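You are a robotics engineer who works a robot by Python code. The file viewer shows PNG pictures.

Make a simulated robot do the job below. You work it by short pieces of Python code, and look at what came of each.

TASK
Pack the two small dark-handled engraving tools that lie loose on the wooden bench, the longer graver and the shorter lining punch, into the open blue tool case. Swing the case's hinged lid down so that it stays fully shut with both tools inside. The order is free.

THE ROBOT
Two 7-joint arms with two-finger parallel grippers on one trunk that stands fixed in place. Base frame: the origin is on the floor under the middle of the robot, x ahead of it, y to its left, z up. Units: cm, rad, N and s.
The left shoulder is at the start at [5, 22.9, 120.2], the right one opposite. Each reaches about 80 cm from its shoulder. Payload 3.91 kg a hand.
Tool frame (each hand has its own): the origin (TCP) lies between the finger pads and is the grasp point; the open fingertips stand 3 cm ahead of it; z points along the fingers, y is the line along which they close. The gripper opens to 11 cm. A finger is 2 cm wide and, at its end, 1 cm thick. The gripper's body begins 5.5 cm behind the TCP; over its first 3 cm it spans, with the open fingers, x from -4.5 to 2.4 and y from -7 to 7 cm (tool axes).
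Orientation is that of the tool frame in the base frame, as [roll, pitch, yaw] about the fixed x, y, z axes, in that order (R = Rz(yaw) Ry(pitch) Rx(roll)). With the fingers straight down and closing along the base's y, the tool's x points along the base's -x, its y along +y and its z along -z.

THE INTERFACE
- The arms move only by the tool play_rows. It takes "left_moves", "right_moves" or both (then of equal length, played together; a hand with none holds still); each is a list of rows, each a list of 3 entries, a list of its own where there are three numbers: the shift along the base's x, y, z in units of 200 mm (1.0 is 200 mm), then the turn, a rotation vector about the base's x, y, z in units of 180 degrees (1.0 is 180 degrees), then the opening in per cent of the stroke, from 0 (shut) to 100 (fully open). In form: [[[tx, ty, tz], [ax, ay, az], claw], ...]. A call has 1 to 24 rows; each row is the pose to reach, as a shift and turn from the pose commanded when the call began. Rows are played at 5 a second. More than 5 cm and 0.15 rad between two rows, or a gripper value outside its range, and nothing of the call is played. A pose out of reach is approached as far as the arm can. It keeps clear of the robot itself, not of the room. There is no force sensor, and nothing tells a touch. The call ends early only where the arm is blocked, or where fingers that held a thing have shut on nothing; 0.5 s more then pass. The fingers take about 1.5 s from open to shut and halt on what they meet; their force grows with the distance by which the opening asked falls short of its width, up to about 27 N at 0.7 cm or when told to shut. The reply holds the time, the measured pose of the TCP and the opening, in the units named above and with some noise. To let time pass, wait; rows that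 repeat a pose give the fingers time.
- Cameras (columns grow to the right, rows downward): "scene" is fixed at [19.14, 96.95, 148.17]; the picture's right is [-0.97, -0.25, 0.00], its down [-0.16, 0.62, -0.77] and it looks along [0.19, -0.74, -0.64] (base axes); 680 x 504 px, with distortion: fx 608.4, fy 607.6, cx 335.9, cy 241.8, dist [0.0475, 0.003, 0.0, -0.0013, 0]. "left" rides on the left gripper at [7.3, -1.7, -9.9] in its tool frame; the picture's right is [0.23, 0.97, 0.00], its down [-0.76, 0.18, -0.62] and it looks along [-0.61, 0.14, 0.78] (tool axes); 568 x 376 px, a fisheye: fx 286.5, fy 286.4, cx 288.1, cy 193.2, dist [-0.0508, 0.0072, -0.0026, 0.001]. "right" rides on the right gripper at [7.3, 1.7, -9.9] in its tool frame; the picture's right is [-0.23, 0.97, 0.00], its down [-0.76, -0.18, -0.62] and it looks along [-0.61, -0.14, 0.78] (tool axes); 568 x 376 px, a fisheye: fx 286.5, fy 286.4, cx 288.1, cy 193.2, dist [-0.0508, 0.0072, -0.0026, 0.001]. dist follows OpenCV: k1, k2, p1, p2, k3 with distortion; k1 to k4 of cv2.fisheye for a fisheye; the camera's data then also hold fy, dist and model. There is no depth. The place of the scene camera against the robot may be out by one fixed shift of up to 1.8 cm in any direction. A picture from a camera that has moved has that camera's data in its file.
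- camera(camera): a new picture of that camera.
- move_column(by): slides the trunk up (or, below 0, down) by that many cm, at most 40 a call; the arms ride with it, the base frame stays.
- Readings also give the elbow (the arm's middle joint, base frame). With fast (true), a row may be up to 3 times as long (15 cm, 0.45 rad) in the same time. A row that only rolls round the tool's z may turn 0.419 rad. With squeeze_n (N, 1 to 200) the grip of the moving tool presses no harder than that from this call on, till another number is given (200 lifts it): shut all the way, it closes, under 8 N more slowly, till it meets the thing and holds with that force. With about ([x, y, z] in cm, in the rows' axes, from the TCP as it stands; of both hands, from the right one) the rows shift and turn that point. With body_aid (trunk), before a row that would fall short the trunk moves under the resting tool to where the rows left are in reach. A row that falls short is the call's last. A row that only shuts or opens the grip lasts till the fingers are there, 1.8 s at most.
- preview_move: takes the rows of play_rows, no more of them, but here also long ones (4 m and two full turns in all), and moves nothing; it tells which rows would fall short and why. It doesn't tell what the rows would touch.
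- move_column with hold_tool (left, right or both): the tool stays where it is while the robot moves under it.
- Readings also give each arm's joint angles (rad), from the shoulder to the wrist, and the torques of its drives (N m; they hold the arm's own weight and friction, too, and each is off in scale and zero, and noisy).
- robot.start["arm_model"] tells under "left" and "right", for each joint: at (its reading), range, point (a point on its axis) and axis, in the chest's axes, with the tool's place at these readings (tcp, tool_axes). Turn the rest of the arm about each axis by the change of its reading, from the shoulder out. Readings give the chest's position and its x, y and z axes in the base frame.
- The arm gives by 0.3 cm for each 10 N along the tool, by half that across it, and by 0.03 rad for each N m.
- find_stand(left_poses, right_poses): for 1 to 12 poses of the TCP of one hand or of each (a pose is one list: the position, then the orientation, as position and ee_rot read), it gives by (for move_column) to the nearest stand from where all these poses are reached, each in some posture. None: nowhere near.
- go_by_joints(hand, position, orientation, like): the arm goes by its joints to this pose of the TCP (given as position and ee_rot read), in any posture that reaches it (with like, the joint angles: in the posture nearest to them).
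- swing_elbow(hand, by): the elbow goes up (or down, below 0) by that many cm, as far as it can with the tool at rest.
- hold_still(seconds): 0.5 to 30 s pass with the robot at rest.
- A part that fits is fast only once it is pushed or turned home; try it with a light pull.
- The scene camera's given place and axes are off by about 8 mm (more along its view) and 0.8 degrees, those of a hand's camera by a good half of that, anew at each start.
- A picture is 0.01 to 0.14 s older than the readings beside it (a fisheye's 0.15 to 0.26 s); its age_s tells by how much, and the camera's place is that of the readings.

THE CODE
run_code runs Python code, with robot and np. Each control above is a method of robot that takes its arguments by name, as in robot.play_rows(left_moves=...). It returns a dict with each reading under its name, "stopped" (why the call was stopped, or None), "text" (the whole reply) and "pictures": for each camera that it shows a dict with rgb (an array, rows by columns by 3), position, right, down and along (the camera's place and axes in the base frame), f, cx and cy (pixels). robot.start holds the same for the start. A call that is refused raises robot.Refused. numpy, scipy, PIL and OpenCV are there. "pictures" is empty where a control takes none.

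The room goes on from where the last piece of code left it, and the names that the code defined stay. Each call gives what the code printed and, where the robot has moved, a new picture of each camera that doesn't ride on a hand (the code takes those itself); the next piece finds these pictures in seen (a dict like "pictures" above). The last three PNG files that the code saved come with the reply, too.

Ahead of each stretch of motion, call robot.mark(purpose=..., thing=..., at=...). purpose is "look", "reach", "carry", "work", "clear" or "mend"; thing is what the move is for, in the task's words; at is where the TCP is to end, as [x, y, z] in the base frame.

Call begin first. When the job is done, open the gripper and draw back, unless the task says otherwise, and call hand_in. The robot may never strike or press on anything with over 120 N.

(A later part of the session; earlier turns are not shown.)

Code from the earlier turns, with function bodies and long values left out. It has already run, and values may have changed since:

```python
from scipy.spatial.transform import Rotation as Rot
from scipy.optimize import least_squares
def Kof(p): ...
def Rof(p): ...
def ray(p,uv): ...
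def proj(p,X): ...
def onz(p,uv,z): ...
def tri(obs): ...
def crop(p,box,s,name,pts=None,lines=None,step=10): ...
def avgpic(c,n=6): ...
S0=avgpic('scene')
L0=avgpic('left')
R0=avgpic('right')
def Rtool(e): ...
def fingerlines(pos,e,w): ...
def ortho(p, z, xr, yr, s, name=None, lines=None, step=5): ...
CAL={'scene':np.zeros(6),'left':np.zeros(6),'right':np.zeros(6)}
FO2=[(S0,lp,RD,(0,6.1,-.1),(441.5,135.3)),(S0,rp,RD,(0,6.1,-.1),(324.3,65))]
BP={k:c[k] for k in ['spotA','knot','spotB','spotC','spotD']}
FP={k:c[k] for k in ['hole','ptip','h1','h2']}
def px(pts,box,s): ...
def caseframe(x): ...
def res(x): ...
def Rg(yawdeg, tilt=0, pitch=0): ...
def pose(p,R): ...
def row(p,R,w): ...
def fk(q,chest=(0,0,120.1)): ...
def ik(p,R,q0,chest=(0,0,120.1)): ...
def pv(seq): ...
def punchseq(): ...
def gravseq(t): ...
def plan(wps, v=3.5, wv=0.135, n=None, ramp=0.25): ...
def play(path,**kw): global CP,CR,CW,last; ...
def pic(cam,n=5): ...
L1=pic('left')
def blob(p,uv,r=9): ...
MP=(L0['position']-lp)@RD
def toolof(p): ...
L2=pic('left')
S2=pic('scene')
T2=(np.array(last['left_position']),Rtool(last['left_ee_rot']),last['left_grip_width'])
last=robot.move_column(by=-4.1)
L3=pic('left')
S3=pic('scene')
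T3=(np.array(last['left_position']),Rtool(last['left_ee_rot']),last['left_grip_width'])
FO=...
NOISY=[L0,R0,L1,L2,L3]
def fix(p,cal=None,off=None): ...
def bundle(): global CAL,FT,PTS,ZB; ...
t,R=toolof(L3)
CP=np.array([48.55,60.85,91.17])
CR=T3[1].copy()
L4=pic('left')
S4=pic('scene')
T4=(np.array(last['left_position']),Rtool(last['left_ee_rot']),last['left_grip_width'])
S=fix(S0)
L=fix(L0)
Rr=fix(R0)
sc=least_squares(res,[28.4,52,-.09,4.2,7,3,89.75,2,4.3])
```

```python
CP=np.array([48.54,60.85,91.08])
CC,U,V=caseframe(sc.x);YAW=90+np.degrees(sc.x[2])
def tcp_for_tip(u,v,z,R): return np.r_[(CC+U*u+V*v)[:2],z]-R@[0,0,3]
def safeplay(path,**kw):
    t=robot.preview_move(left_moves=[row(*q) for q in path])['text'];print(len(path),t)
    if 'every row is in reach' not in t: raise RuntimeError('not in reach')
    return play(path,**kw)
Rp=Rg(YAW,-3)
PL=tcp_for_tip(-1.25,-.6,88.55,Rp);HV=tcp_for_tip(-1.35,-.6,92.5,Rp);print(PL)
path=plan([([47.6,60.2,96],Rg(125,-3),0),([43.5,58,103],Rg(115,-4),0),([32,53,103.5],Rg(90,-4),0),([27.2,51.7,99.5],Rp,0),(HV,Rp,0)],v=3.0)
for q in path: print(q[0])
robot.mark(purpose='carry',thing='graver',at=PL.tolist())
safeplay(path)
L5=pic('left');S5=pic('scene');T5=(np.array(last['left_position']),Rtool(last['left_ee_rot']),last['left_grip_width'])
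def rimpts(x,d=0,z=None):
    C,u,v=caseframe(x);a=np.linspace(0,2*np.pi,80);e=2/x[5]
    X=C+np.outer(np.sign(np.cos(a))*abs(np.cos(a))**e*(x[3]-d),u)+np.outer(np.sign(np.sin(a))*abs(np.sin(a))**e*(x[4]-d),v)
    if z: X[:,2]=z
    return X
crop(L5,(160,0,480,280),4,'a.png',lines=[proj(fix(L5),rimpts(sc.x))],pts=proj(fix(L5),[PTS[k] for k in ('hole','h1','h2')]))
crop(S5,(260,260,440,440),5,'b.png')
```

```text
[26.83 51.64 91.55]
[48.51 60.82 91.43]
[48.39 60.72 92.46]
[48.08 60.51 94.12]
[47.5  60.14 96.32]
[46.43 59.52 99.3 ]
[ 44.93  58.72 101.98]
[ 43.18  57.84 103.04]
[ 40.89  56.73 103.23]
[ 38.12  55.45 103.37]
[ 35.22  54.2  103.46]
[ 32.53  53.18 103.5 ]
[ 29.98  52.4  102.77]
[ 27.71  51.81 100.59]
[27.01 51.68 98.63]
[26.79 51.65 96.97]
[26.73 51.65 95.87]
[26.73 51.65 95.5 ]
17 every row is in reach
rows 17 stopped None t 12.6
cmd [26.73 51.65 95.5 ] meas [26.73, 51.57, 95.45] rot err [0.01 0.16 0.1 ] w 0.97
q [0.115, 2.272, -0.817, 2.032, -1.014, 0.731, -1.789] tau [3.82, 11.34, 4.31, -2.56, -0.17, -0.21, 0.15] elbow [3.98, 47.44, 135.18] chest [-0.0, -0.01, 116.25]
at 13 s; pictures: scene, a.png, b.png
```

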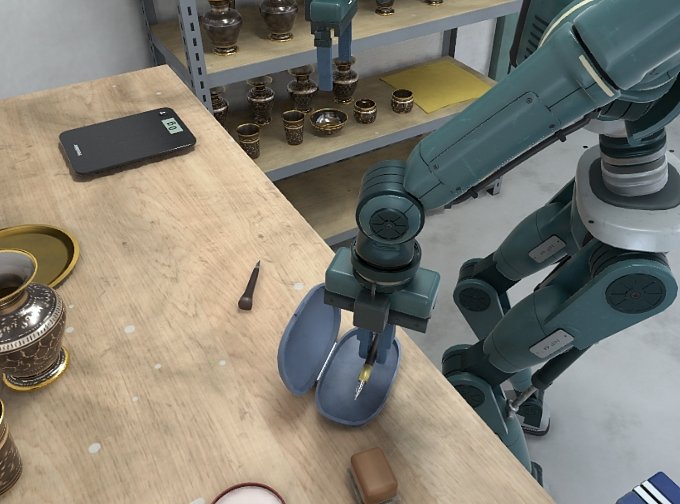

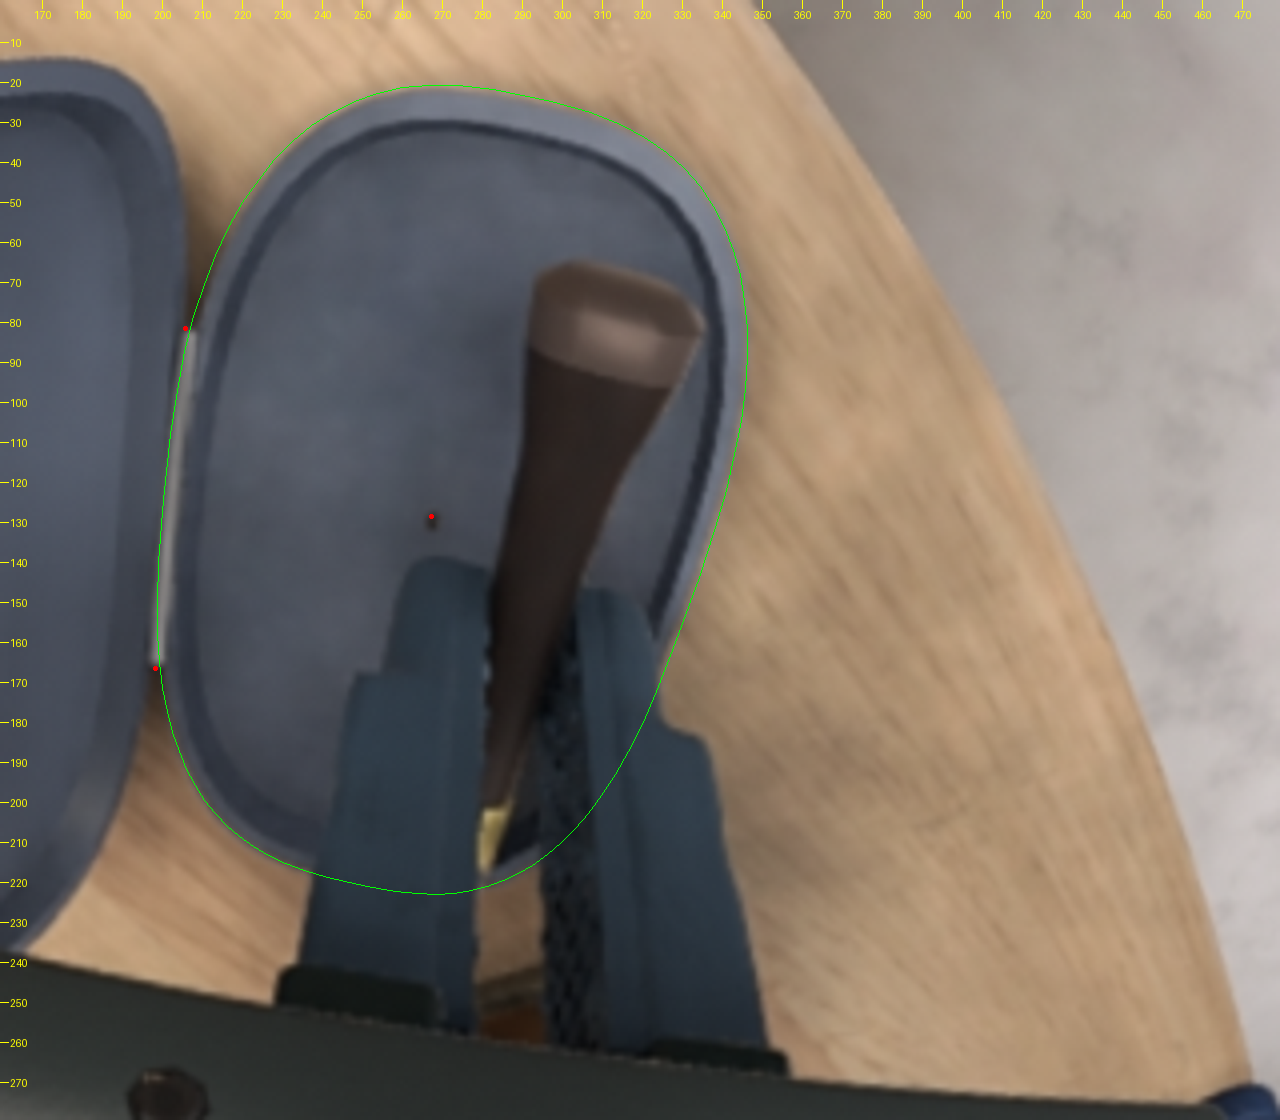

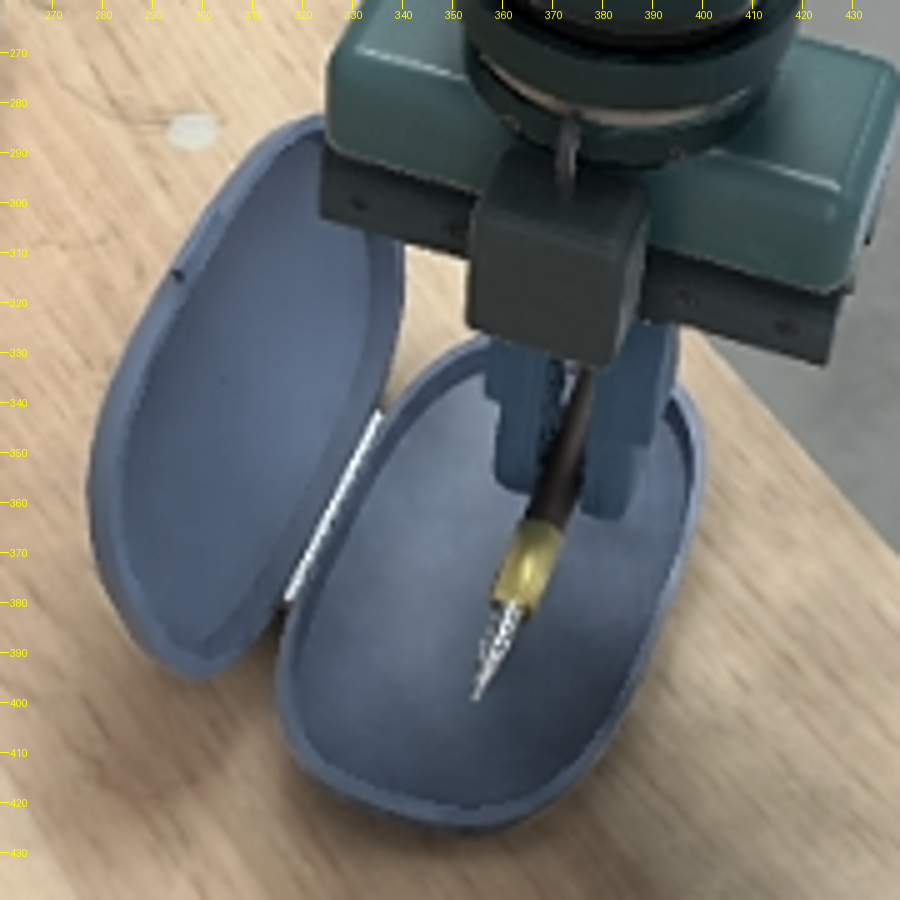

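```python
l=fix(L5);s5=fix(S5)
cu=lambda X:np.c_[(np.atleast_2d(X)-CC)@U,(np.atleast_2d(X)-CC)@V,np.atleast_2d(X)[:,2]]
print('hole',cu(tri([(l,(267.3,129.5)),(S,(359,377.8))])[0]))
print('inner rim',cu(onz(l,[(272,29.3),(300,34),(320,43),(340.5,85),(333,133),(237,213.5),(286,214.5)],89.5)))
print('floor',cu(onz(l,[(272,32.5),(300,37.5),(318,45.5),(336,85),(328,133),(239,204.5),(210,125)],88.25)))
print('S inner',cu(onz(S,[(353,420.7),(375,329.6)],89.5)),cu(onz(S,[(375,334.5)],88.25)))
# graver in tool frame from the bench pose
tp=onz(fix(S4),(179.7,452.5),88.16);he=onz(fix(L4),(315,67.5),88.87)
loc=(np.array([tp,he])-[48.54,60.83,91.08])@T4[1];print(loc)
print('placed',cu(loc@Rp.T+PL));print(proj(s5,loc@Rp.T+CP))
```

```text
hole [[ 0.01  0.02 88.23]]
inner rim [[ 1.02 -6.76 89.5 ]
 [-0.51 -6.84 89.5 ]
 [-1.69 -6.61 89.5 ]
 [-3.48 -4.52 89.5 ]
 [-3.97 -1.41 89.5 ]
 [ 0.95  6.84 89.5 ]
 [-2.69  5.88 89.5 ]]
floor [[ 1.08 -6.44 88.25]
 [-0.58 -6.51 88.25]
 [-1.72 -6.29 88.25]
 [-3.46 -4.14 88.25]
 [-3.94 -0.78 88.25]
 [ 1.    7.   88.25]
 [ 3.95  0.54 88.25]]
S inner [[-1.53  6.64 89.5 ]
 [ 0.23 -6.86 89.5 ]] [[ 0.28 -7.15 88.25]]
[[-6.84 -0.03  2.9 ]
 [ 5.28 -0.11  2.23]]
placed [[-1.22  6.24 88.65]
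 [-1.18 -5.88 89.32]]
[[352.66 400.2 ]
 [385.42 317.52]]
at 13 s; pictures: none, as the robot has not moved
```

```python
PL=tcp_for_tip(-1.25,-.63,88.83,Rp)
robot.mark(purpose='carry',thing='graver',at=PL.tolist())
safeplay(plan([(PL,Rp,0)],v=1.1))
L6=pic('left');S6=pic('scene')
crop(L6,(160,0,480,280),3,'a.png',lines=[proj(fix(L6),rimpts(sc.x))],pts=proj(fix(L6),[PTS[k] for k in ('hole','h1','h2')]))
crop(S6,(260,260,440,440),5,'b.png')
```

```text
5 every row is in reach
rows 5 stopped None t 13.9
cmd [26.83 51.61 91.83] meas [26.94, 51.64, 91.88] rot err [0.01 0.16 0.1 ] w 0.97
q [0.007, 2.21, -0.801, 2.014, -1.079, 0.639, -1.74] tau [4.52, 11.62, 3.55, -2.21, -0.13, -0.21, 0.11] elbow [6.17, 48.74, 133.28] chest [-0.0, -0.02, 116.22]
at 14 s; pictures: scene, a.png, b.png
```

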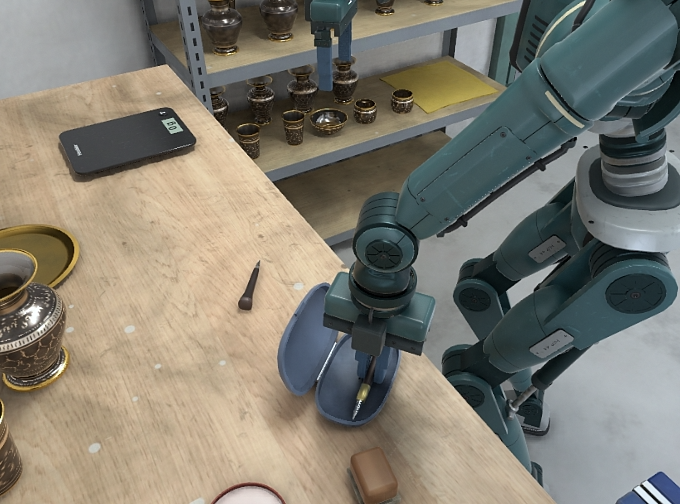

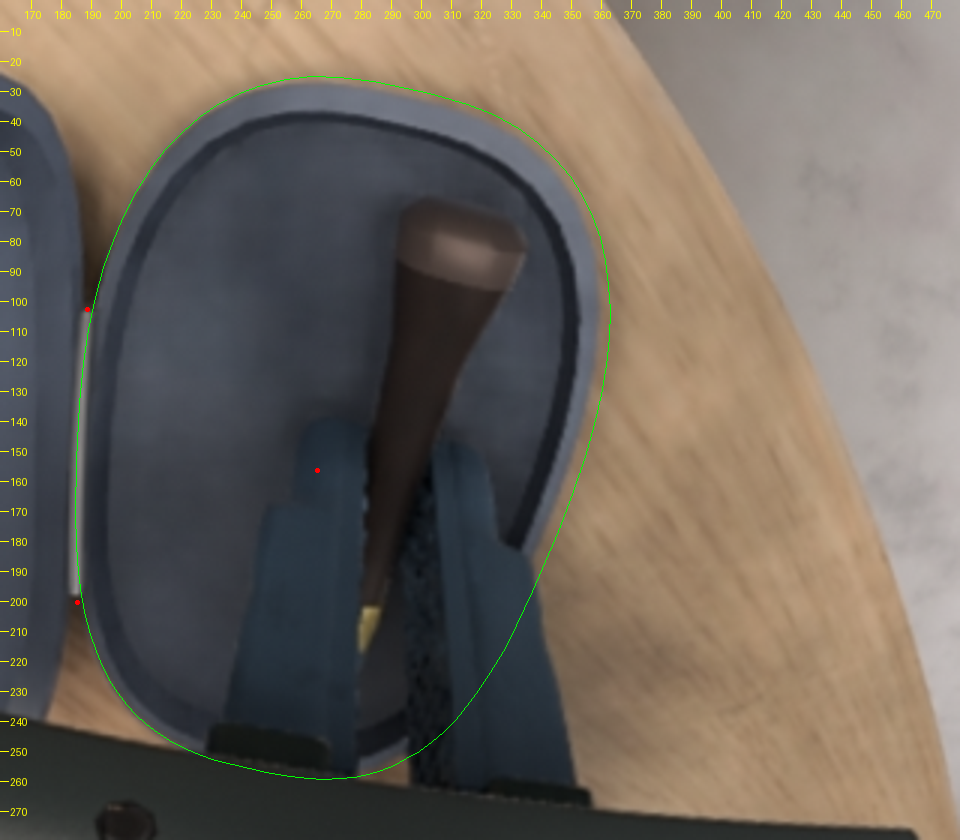

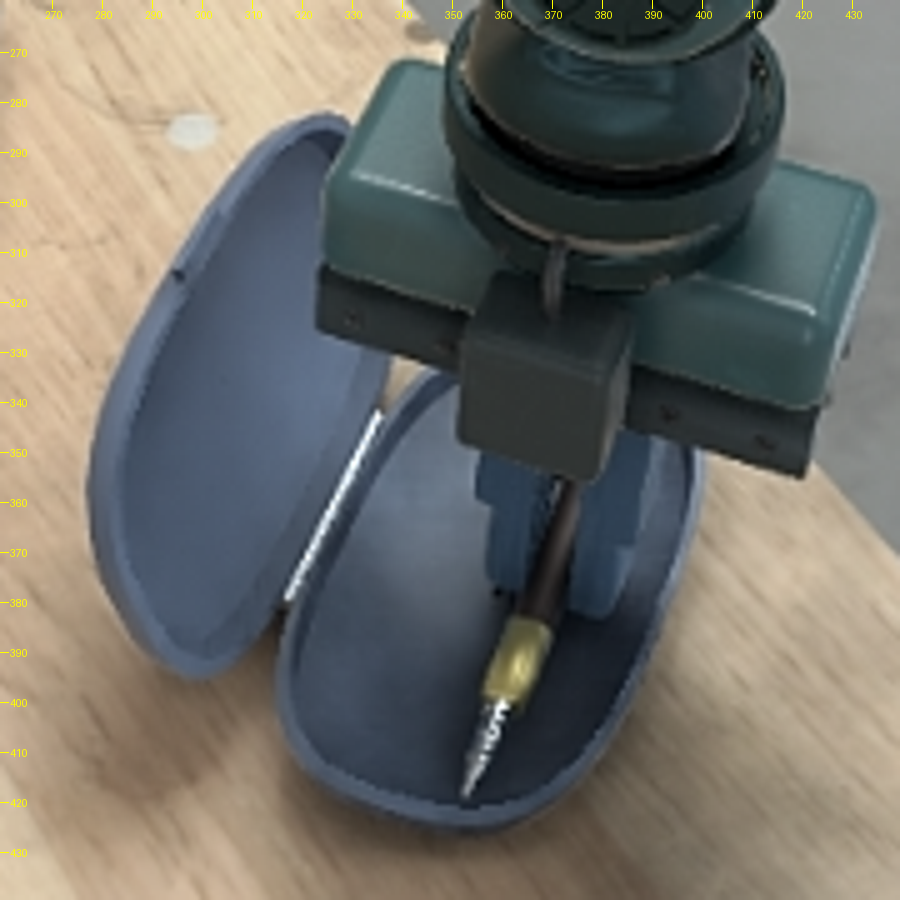

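```python
ph=tri([(S,(244.5,303.5)),(L,(310,197.5)),(Rr,(546,64.5))])[0];pt=PTS['ptip'];pd=(pt-ph)/np.linalg.norm(pt-ph)
PY=np.degrees(np.arctan2(-pd[1],-pd[0]));G2=ph+pd*4.2;G2[2]=91.08;print(ph,pt,PY,G2)
robot.mark(purpose='clear',thing='graver',at=[27.0,51.5,97.0])
play([(CP,CR,1.9)])
robot.mark(purpose='reach',thing='lining punch',at=G2.tolist())
path=plan([(CP+[-.1,0,3.5],Rp,1.9),([30,49.5,102.3],Rg(88,-2),2.6),([40,43.8,102.8],Rg(96,0),3.4),([G2[0],G2[1],95.5],Rg(PY),3.4)],v=3.2)
for q in path: print(q[0],round(q[2],2))
safeplay(path)
L7=pic('left');S7=pic('scene');T7=(np.array(last['left_position']),Rtool(last['left_ee_rot']),last['left_grip_width'])
crop(L7,(200,20,400,220),5,'a.png',pts=proj(fix(L7),[ph,pt]))
crop(S7,(210,200,420,440),4,'b.png')
crop(L7,(0,0,568,376),2,'c.png',pts=proj(fix(L7),[PTS[k] for k in PTS]),step=20)
```

```text
[45.88 44.58 88.91] [47.54 34.94 88.1 ] 99.79427506670969 [46.59 40.45 91.08]
rows 1 stopped None t 14.5
cmd [26.83 51.61 91.83] meas [26.93, 51.66, 91.88] rot err [ 0.06 -0.02  0.04] w 1.95
q [0.009, 2.21, -0.801, 2.014, -1.079, 0.637, -1.74] tau [4.33, 11.0, 3.8, -2.08, -0.12, -0.12, 0.09] elbow [6.17, 48.74, 133.28] chest [-0.0, -0.02, 116.22]
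[26.79 51.61 92.3 ] 1.9
[26.74 51.61 93.7 ] 1.9
[26.76 51.59 95.92] 1.91
[27.67 50.99 99.33] 2.14
[ 29.37  49.9  101.98] 2.5
[ 31.37  48.67 102.46] 2.78
[ 34.22  47.02 102.65] 3.07
[ 37.33  45.26 102.76] 3.3
[ 40.05  43.77 102.8 ] 3.4
[ 42.29  42.59 101.84] 3.4
[44.27 41.58 99.57] 3.4
[45.61 40.92 97.39] 3.4
[46.35 40.56 95.97] 3.4
[46.59 40.45 95.5 ] 3.4
14 every row is in reach
rows 14 stopped None t 17.7
cmd [46.59 40.45 95.5 ] meas [46.69, 40.53, 95.49] rot err [ 0.07 -0.08 -0.18] w 3.33
q [-0.759, 2.36, 0.215, 1.607, -0.918, 0.949, -1.183] tau [11.4, 6.28, 4.42, -2.74, -0.12, -0.2, 0.07] elbow [21.74, 44.47, 130.85] chest [0.01, -0.03, 116.22]
at 18 s; pictures: scene, a.png, b.png, c.png
```

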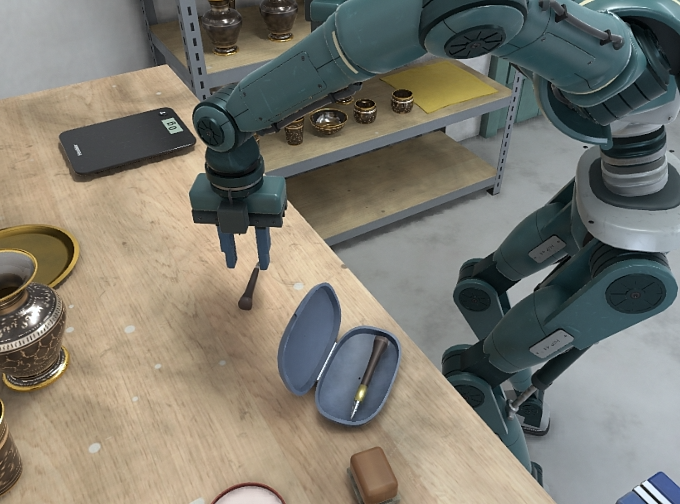

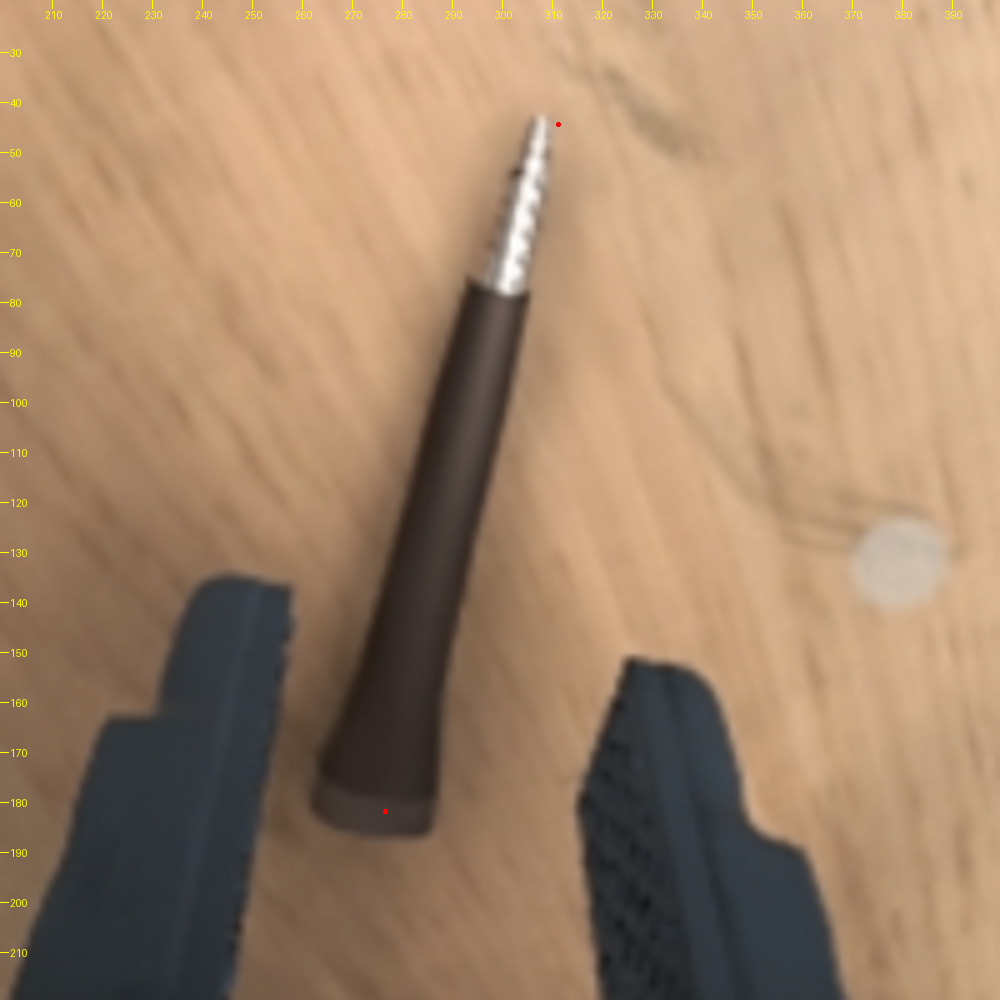

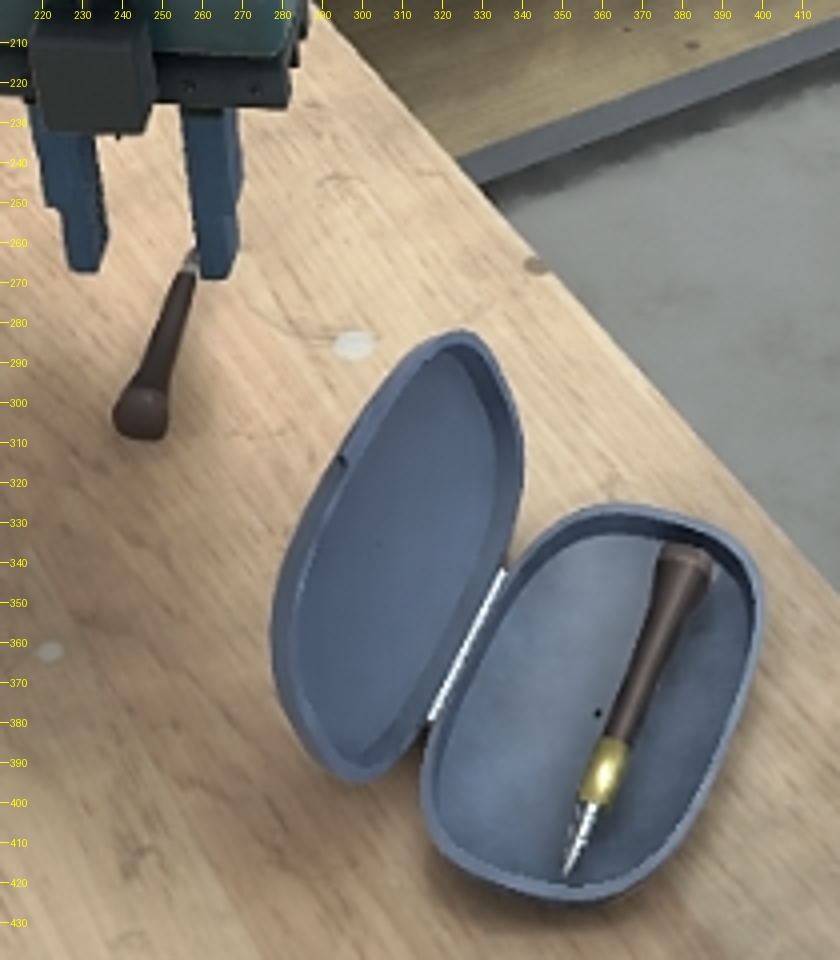

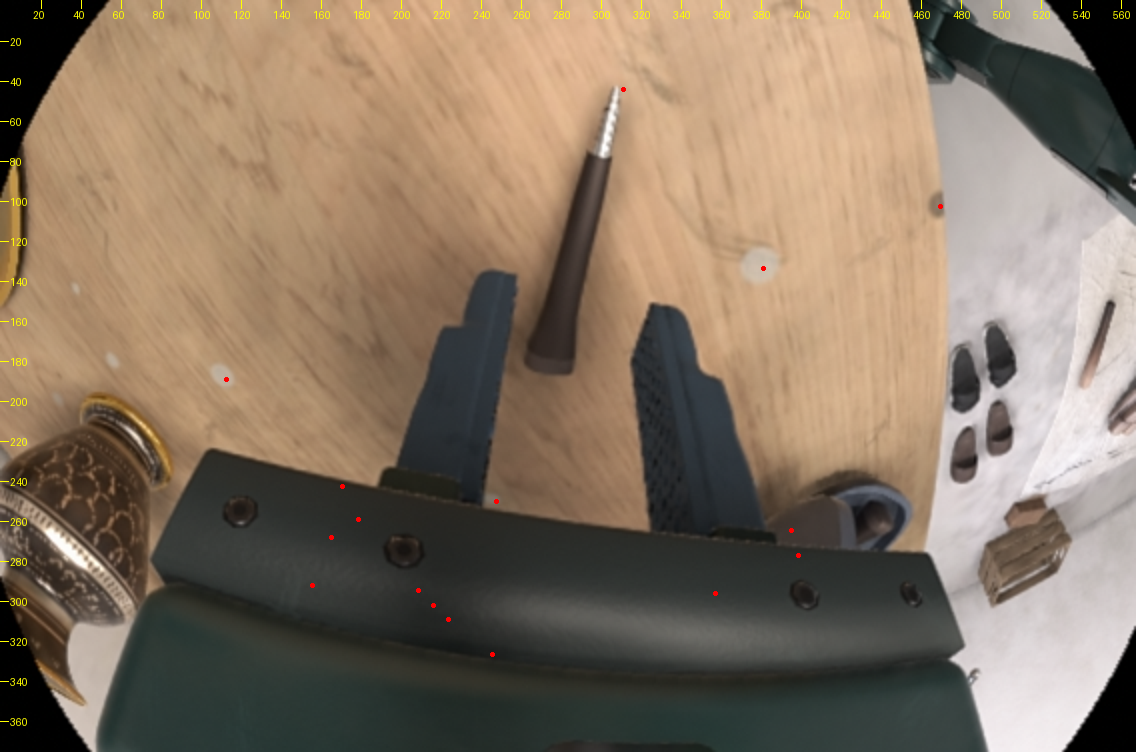

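```python
l=fix(L7);print(onz(l,(308,42),88.1),onz(l,(287,128),88.55),onz(l,(274.5,181),88.9))
G2=np.array([46.66,40.42,91.07])
robot.mark(purpose='reach',thing='lining punch',at=G2.tolist())
safeplay(plan([(G2,Rg(PY),3.0)],v=1.4))
play([(CP,CR,0)],squeeze_n=16)
L8=pic('left');S8=pic('scene');T8=(np.array(last['left_position']),Rtool(last['left_ee_rot']),last['left_grip_width'])
crop(L8,(200,30,400,270),4,'a.png')
crop(S8,(200,230,300,330),8,'b.png')
s7=fix(S7);print('graver in case',cu(onz(s7,[(351,419)],88.8)),cu(onz(s7,[(380.5,339)],89.4)),cu(onz(s7,[(368,372)],89.1)))
```

```text
[47.77 34.88 88.1 ] [46.75 40.56 88.55] [46.04 44.58 88.9 ]
5 every row is in reach
rows 5 stopped None t 19.1
cmd [46.66 40.42 91.07] meas [46.64, 40.29, 91.09] rot err [ 0.07 -0.08 -0.29] w 3.05
q [-0.88, 2.367, 0.227, 1.592, -0.942, 0.848, -1.169] tau [11.23, 5.66, 4.34, -2.92, -0.07, -0.12, 0.09] elbow [23.75, 44.22, 128.82] chest [-0.01, -0.02, 116.22]
rows 1 stopped None t 20.6
cmd [46.66 40.42 91.07] meas [46.64, 40.29, 91.1] rot err [ 0.07 -0.08 -0.29] w 1.08
q [-0.88, 2.367, 0.227, 1.592, -0.942, 0.848, -1.171] tau [11.44, 5.34, 4.23, -2.63, -0.09, -0.11, 0.09] elbow [23.75, 44.22, 128.82] chest [-0.0, -0.02, 116.22]
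graver in case [[-1.1   6.07 88.8 ]] [[-0.87 -5.69 89.4 ]] [[-0.93 -0.52 89.1 ]]
at 21 s; pictures: scene, a.png, b.png
```

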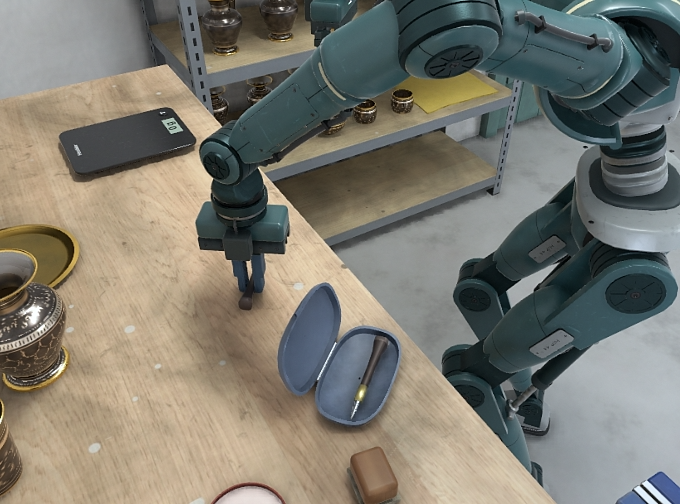

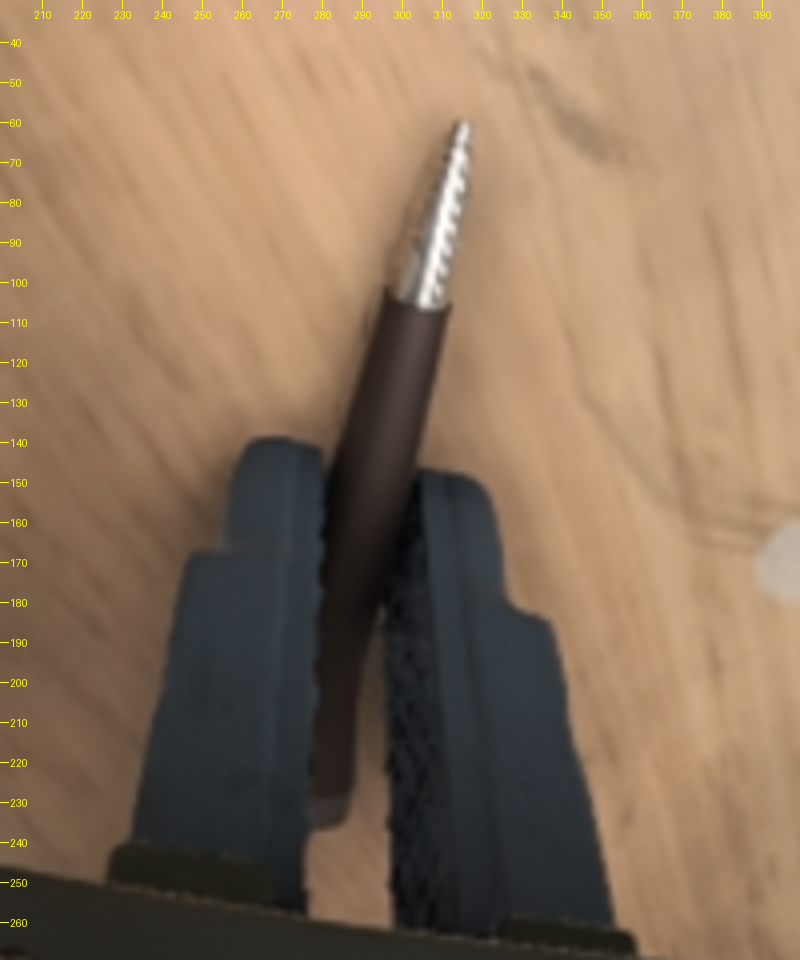

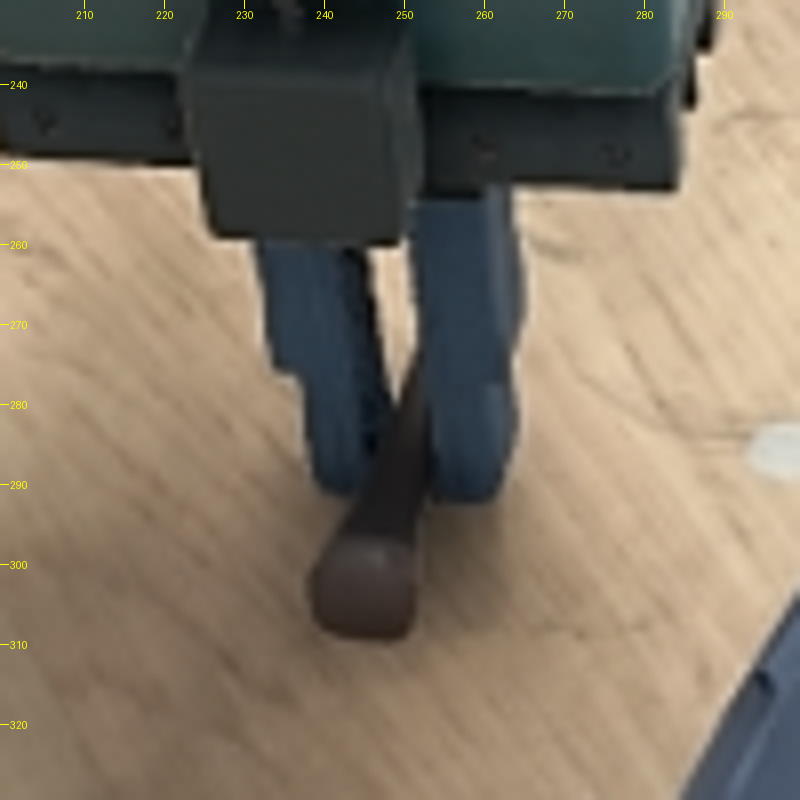

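```python
Rq=Rg(YAW,-6)
PL2=tcp_for_tip(1.62,-.05,88.88,Rq);HV2=tcp_for_tip(1.35,-.05,92.3,Rq);print(PL2,HV2)
path=plan([([46.0,40.8,95.5],Rg(PY-1,-1),0),([41.5,43.8,102.6],Rg(95,-3),0),([33,49.5,103.3],Rg(87,-6),0),([29.6,51.7,99.8],Rq,0),(HV2,Rq,0)],v=3.0)
for q in path: print(q[0])
robot.mark(purpose='carry',thing='lining punch',at=PL2.tolist())
safeplay(path)
L9=pic('left');S9=pic('scene');T9=(np.array(last['left_position']),Rtool(last['left_ee_rot']),last['left_grip_width'])
crop(L9,(160,0,480,280),3,'a.png',lines=[proj(fix(L9),rimpts(sc.x))]+[proj(fix(L9),f[1:6]) for f in fingerlines(PL2,Rot.from_matrix(Rq).as_euler('xyz'),1.7)],pts=proj(fix(L9),[PTS[k] for k in ('hole','h1','h2')]))
crop(S9,(260,260,440,440),5,'b.png')
crop(L9,(0,0,568,376),2,'c.png',step=20)
```

```text
[29.58 51.93 91.86] [29.31 51.95 95.28]
[46.64 40.42 91.49]
[46.53 40.48 92.73]
[46.19 40.69 94.68]
[45.43 41.16 97.3 ]
[ 43.99  42.12 100.26]
[ 42.18  43.34 102.3 ]
[ 40.16  44.7  102.82]
[ 37.59  46.43 103.1 ]
[ 34.91  48.23 103.26]
[ 32.56  49.78 103.23]
[ 30.29  51.24 101.34]
[29.5  51.79 98.98]
[29.35 51.92 97.03]
[29.32 51.95 95.73]
[29.31 51.95 95.28]
15 every row is in reach
rows 15 stopped None t 24.0
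cmd [29.31 51.95 95.28] meas [29.28, 51.92, 95.2] rot err [ 0.34 -0.08 -0.19] w 1.07
q [0.316, 2.094, -0.822, 1.983, -1.227, 0.885, -1.656] tau [3.39, 11.27, 5.67, -2.05, -0.09, -0.15, 0.12] elbow [2.01, 50.65, 129.92] chest [-0.0, -0.01, 116.19]
at 24 s; pictures: scene, a.png, b.png, c.png
```

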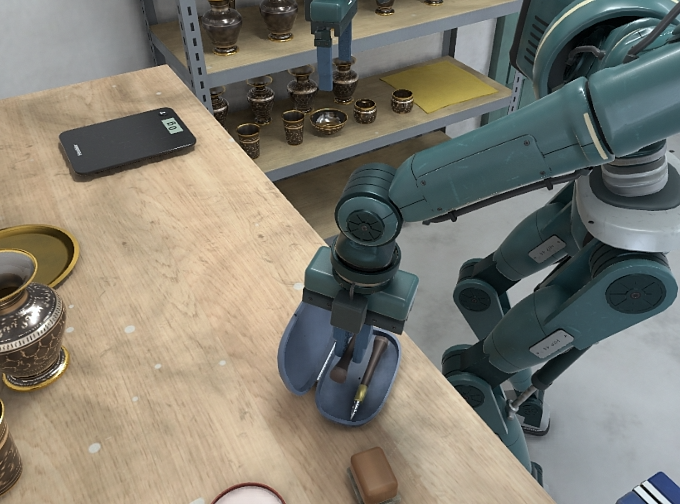

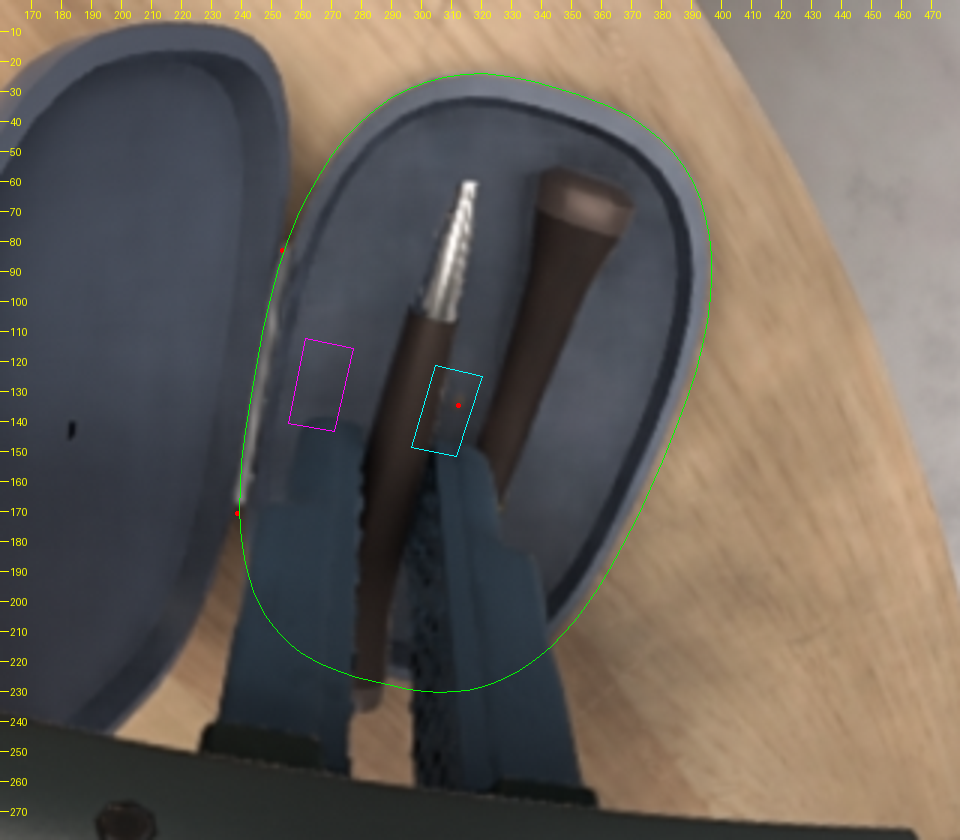

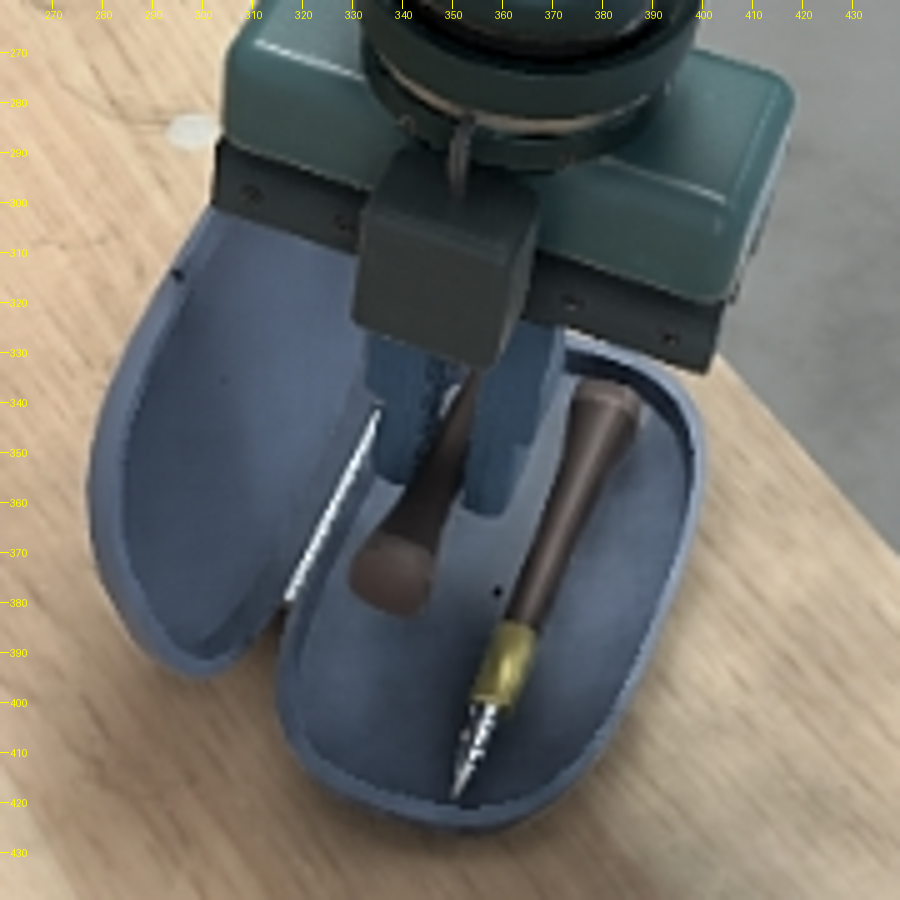

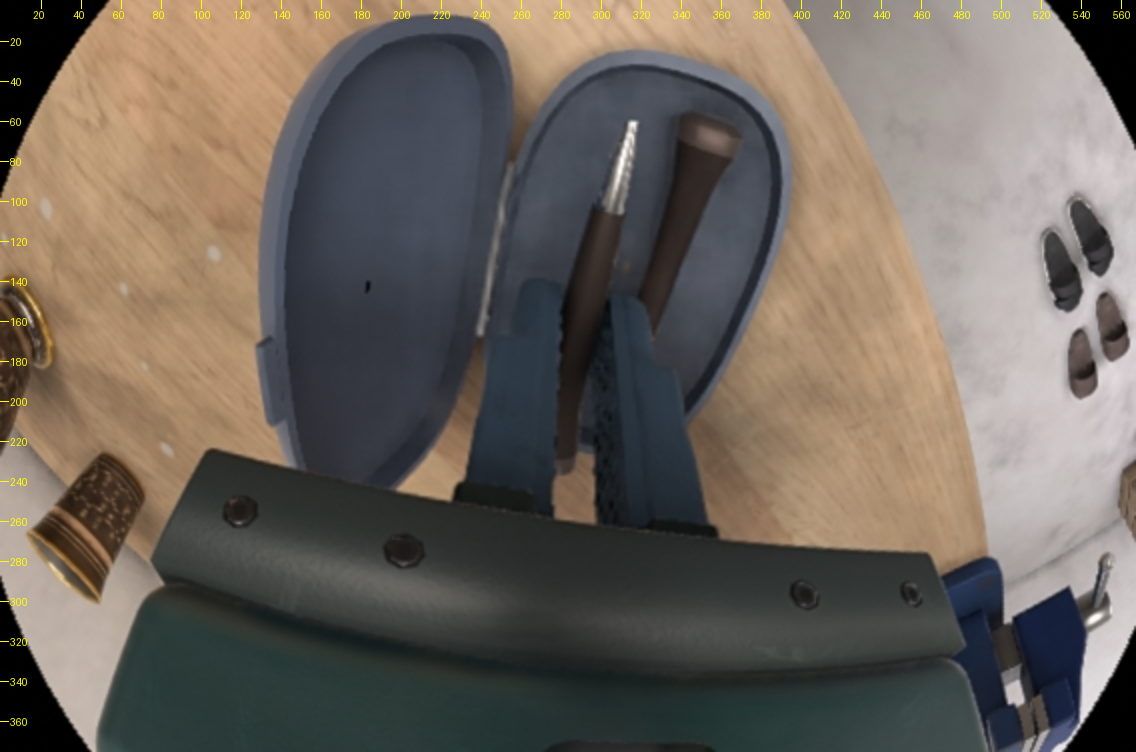

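```python
robot.mark(purpose='carry',thing='lining punch',at=PL2.tolist())
safeplay(plan([(PL2,Rq,0)],v=1.1))
robot.mark(purpose='clear',thing='lining punch',at=PL2.tolist())
play([(CP,CR,1.75)])
L10=pic('left');S10=pic('scene')
crop(L10,(100,0,460,280),3,'a.png')
crop(S10,(260,260,440,440),5,'b.png')
print('lid outer centre',*tri([(fix(L1),(486.2,196.7)),(fix(L2),(501.5,218)),(fix(L3),(524.7,257.3))]))
X=tri([(fix(L1),(486.2,196.7)),(fix(L2),(501.5,218)),(fix(L3),(524.7,257.3)),(fix(L9),(183.3,143)),(fix(S9),(304.3,335.5))]);print(X,cu(X[0]))
X=tri([(fix(L9),(183.3,143)),(fix(S9),(304.3,335.5))]);print('inner',X,cu(X[0]))
X=tri([(fix(L1),(500.5,243)),(fix(S9),(295,314.5)),(fix(L9),(136,211))]);print('tab +',X,cu(X[0]))
X=tri([(fix(L1),(523.5,229)),(fix(L9),(131,171))]);print('tab -',X,cu(X[0]))
X=tri([(fix(L9),(255.5,81)),(fix(L5),(207.5,82)),(S,(335.5,341.8))]);print('h1',X,cu(X[0]))
X=tri([(fix(L9),(239.5,167.5)),(fix(L5),(198.5,165)),(S,(317,379.5))]);print('h2',X,cu(X[0]))
X=tri([(fix(L9),(354,66)),(fix(S9),(380.7,340.5))]);print('graver head',X,cu(X[0]))
for p,uv in [(L1,(486.2,196.7)),(L2,(501.5,218)),(L3,(524.7,257.3))]:
    q=fix(p);d=ray(q,uv);t=((CC-q['position'])@V)/(d@V);print(cu(q['position']+t*d))
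```

```text
5 every row is in reach
rows 5 stopped None t 25.3
cmd [29.58 51.93 91.86] meas [29.64, 51.85, 91.88] rot err [ 0.35  0.03 -0.19] w 1.07
q [0.26, 2.021, -0.834, 1.962, -1.309, 0.829, -1.611] tau [3.72, 11.99, 5.53, -1.34, -0.18, -0.29, 0.14] elbow [3.23, 51.63, 128.11] chest [0.01, -0.01, 116.19]
rows 1 stopped None t 25.9
cmd [29.58 51.93 91.86] meas [29.66, 51.79, 91.82] rot err [ 0.35  0.03 -0.19] w 1.77
q [0.258, 2.023, -0.831, 1.965, -1.311, 0.829, -1.606] tau [3.85, 11.3, 4.96, -1.15, -0.13, -0.28, 0.11] elbow [3.23, 51.63, 128.11] chest [-0.0, -0.02, 116.19]
lid outer centre [35.33 51.45 92.82] [0.04, 0.04, 0.03]
(array([35.21, 51.4 , 92.79]), [0.1, 0.01, 0.04, 0.09, 0.16]) [[ 6.96 -0.04 92.79]]
inner (array([35.14, 51.37, 92.96]), [0.07, 0.07]) [[ 6.89 -0.09 92.96]]
tab + (array([35.73, 52.46, 97.43]), [0.07, 0.1, 0.07]) [[ 7.38  1.06 97.43]]
tab - (array([35.44, 50.35, 97.37]), [0.05, 0.05]) [[ 7.28 -1.07 97.37]]
h1 (array([32.08, 48.66, 89.72]), [0.08, 0.08, 0.06]) [[ 4.11 -3.07 89.72]]
h2 (array([32.71, 54.67, 89.64]), [0.07, 0.05, 0.04]) [[ 4.16  2.97 89.64]]
graver head (array([26.83, 46.8 , 89.45]), [0.02, 0.02]) [[-0.95 -5.42 89.45]]
[[ 6.94 -0.   92.68]]
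[[ 7.07  0.   92.86]]
[[ 7.15  0.   92.83]]
at 26 s; pictures: scene, a.png, b.png
```

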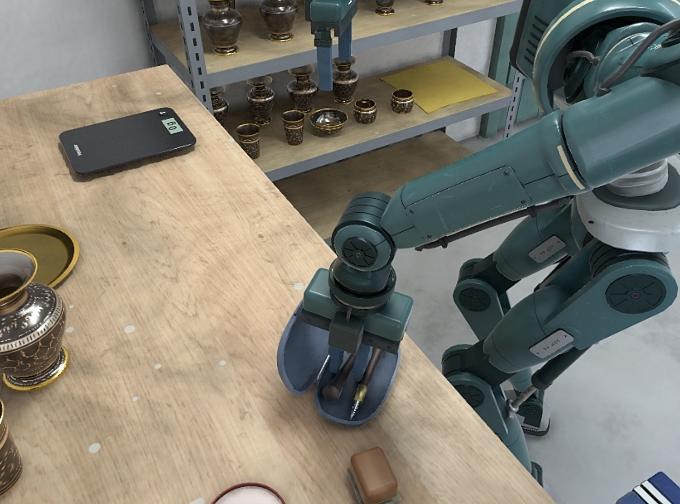

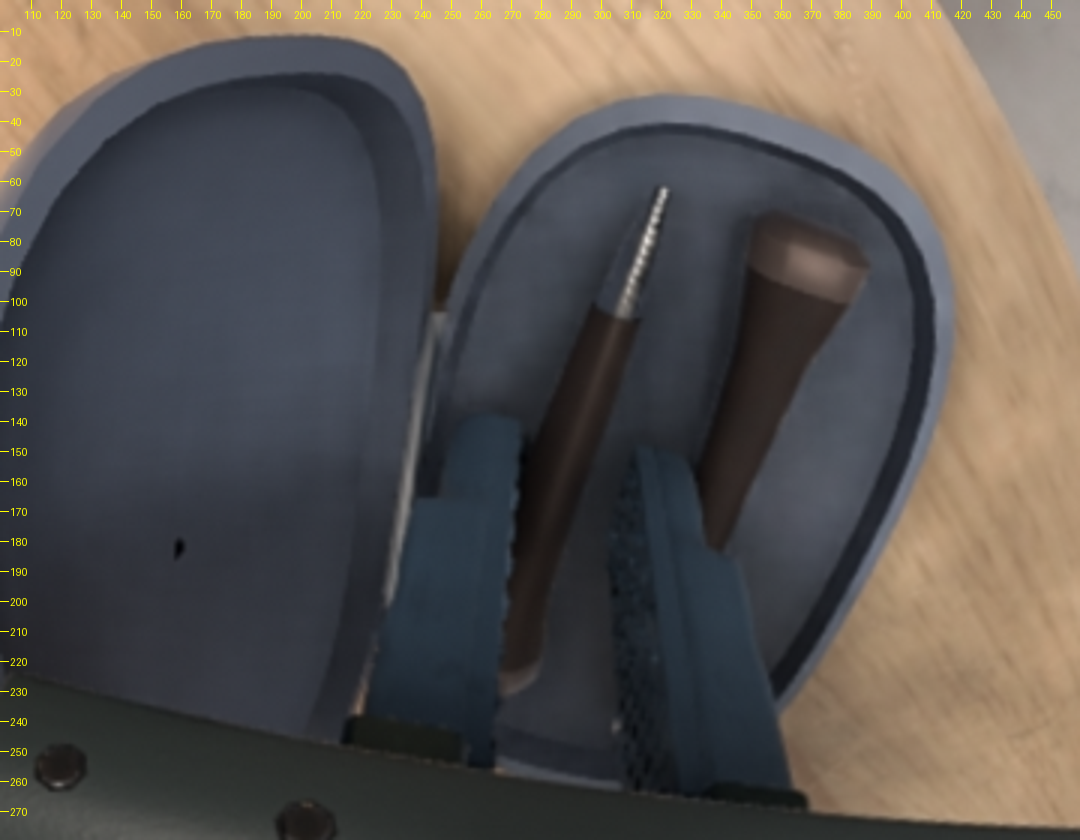

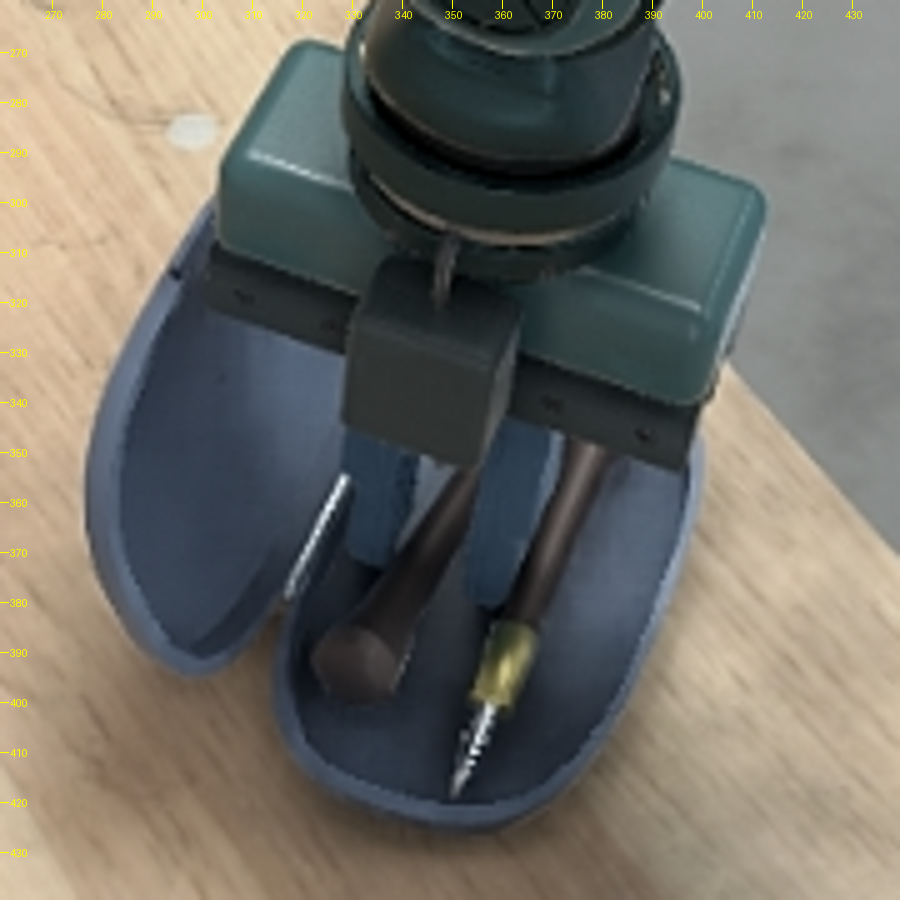

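```python
Rl=Rg(YAW,8)
B=tcp_for_tip(10.2,0,95.5,Rl)
path=plan([(tcp_for_tip(1.25,0,92.5,Rq),Rq,1.75),(tcp_for_tip(2.8,0,98.6,Rg(YAW,-2)),Rg(YAW,-2),.9),(tcp_for_tip(6.3,0,100,Rg(YAW,2)),Rg(YAW,2),0),(tcp_for_tip(9.9,0,98.7,Rg(YAW,6)),Rg(YAW,6),0),(B,Rl,0)],v=2.4)
for q in path: print(cu(q[0]+q[1]@[0,0,3]),round(q[2],2))
robot.mark(purpose='reach',thing="the case's hinged lid",at=B.tolist())
safeplay(path)
L11=pic('left');S11=pic('scene')
crop(L11,(200,0,520,280),3,'a.png')
crop(S11,(240,260,420,440),5,'b.png',lines=[proj(fix(S11),rimpts(sc.x))])
```

```text
[[ 1.53 -0.04 89.28]] 1.75
[[ 1.35 -0.02 90.47]] 1.75
[[ 1.25 -0.   92.42]] 1.75
[[ 1.49 -0.   94.94]] 1.59
[[ 2.15  0.   97.37]] 1.21
[[ 3.14  0.   98.92]] 0.76
[[ 5.35  0.   99.88]] 0.11
[[ 7.76 -0.   99.8 ]] 0.0
[[ 9.82  0.   98.84]] 0.0
[[10.14 -0.   97.36]] 0.0
[[10.2   0.   95.99]] 0.0
[[10.2  0.  95.5]] 0.0
12 every row is in reach
rows 12 stopped None t 28.7
cmd [38.86 51.11 98.47] meas [39.01, 51.13, 98.52] rot err [ 0.05 -0.06 -0.02] w 0.0
q [-0.469, 2.101, 0.035, 1.573, -1.063, 1.267, -1.641] tau [8.64, 9.82, 4.99, -2.8, -0.11, -0.04, 0.06] elbow [13.88, 49.83, 129.16] chest [-0.0, -0.02, 116.18]
at 29 s; pictures: scene, a.png, b.png
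```

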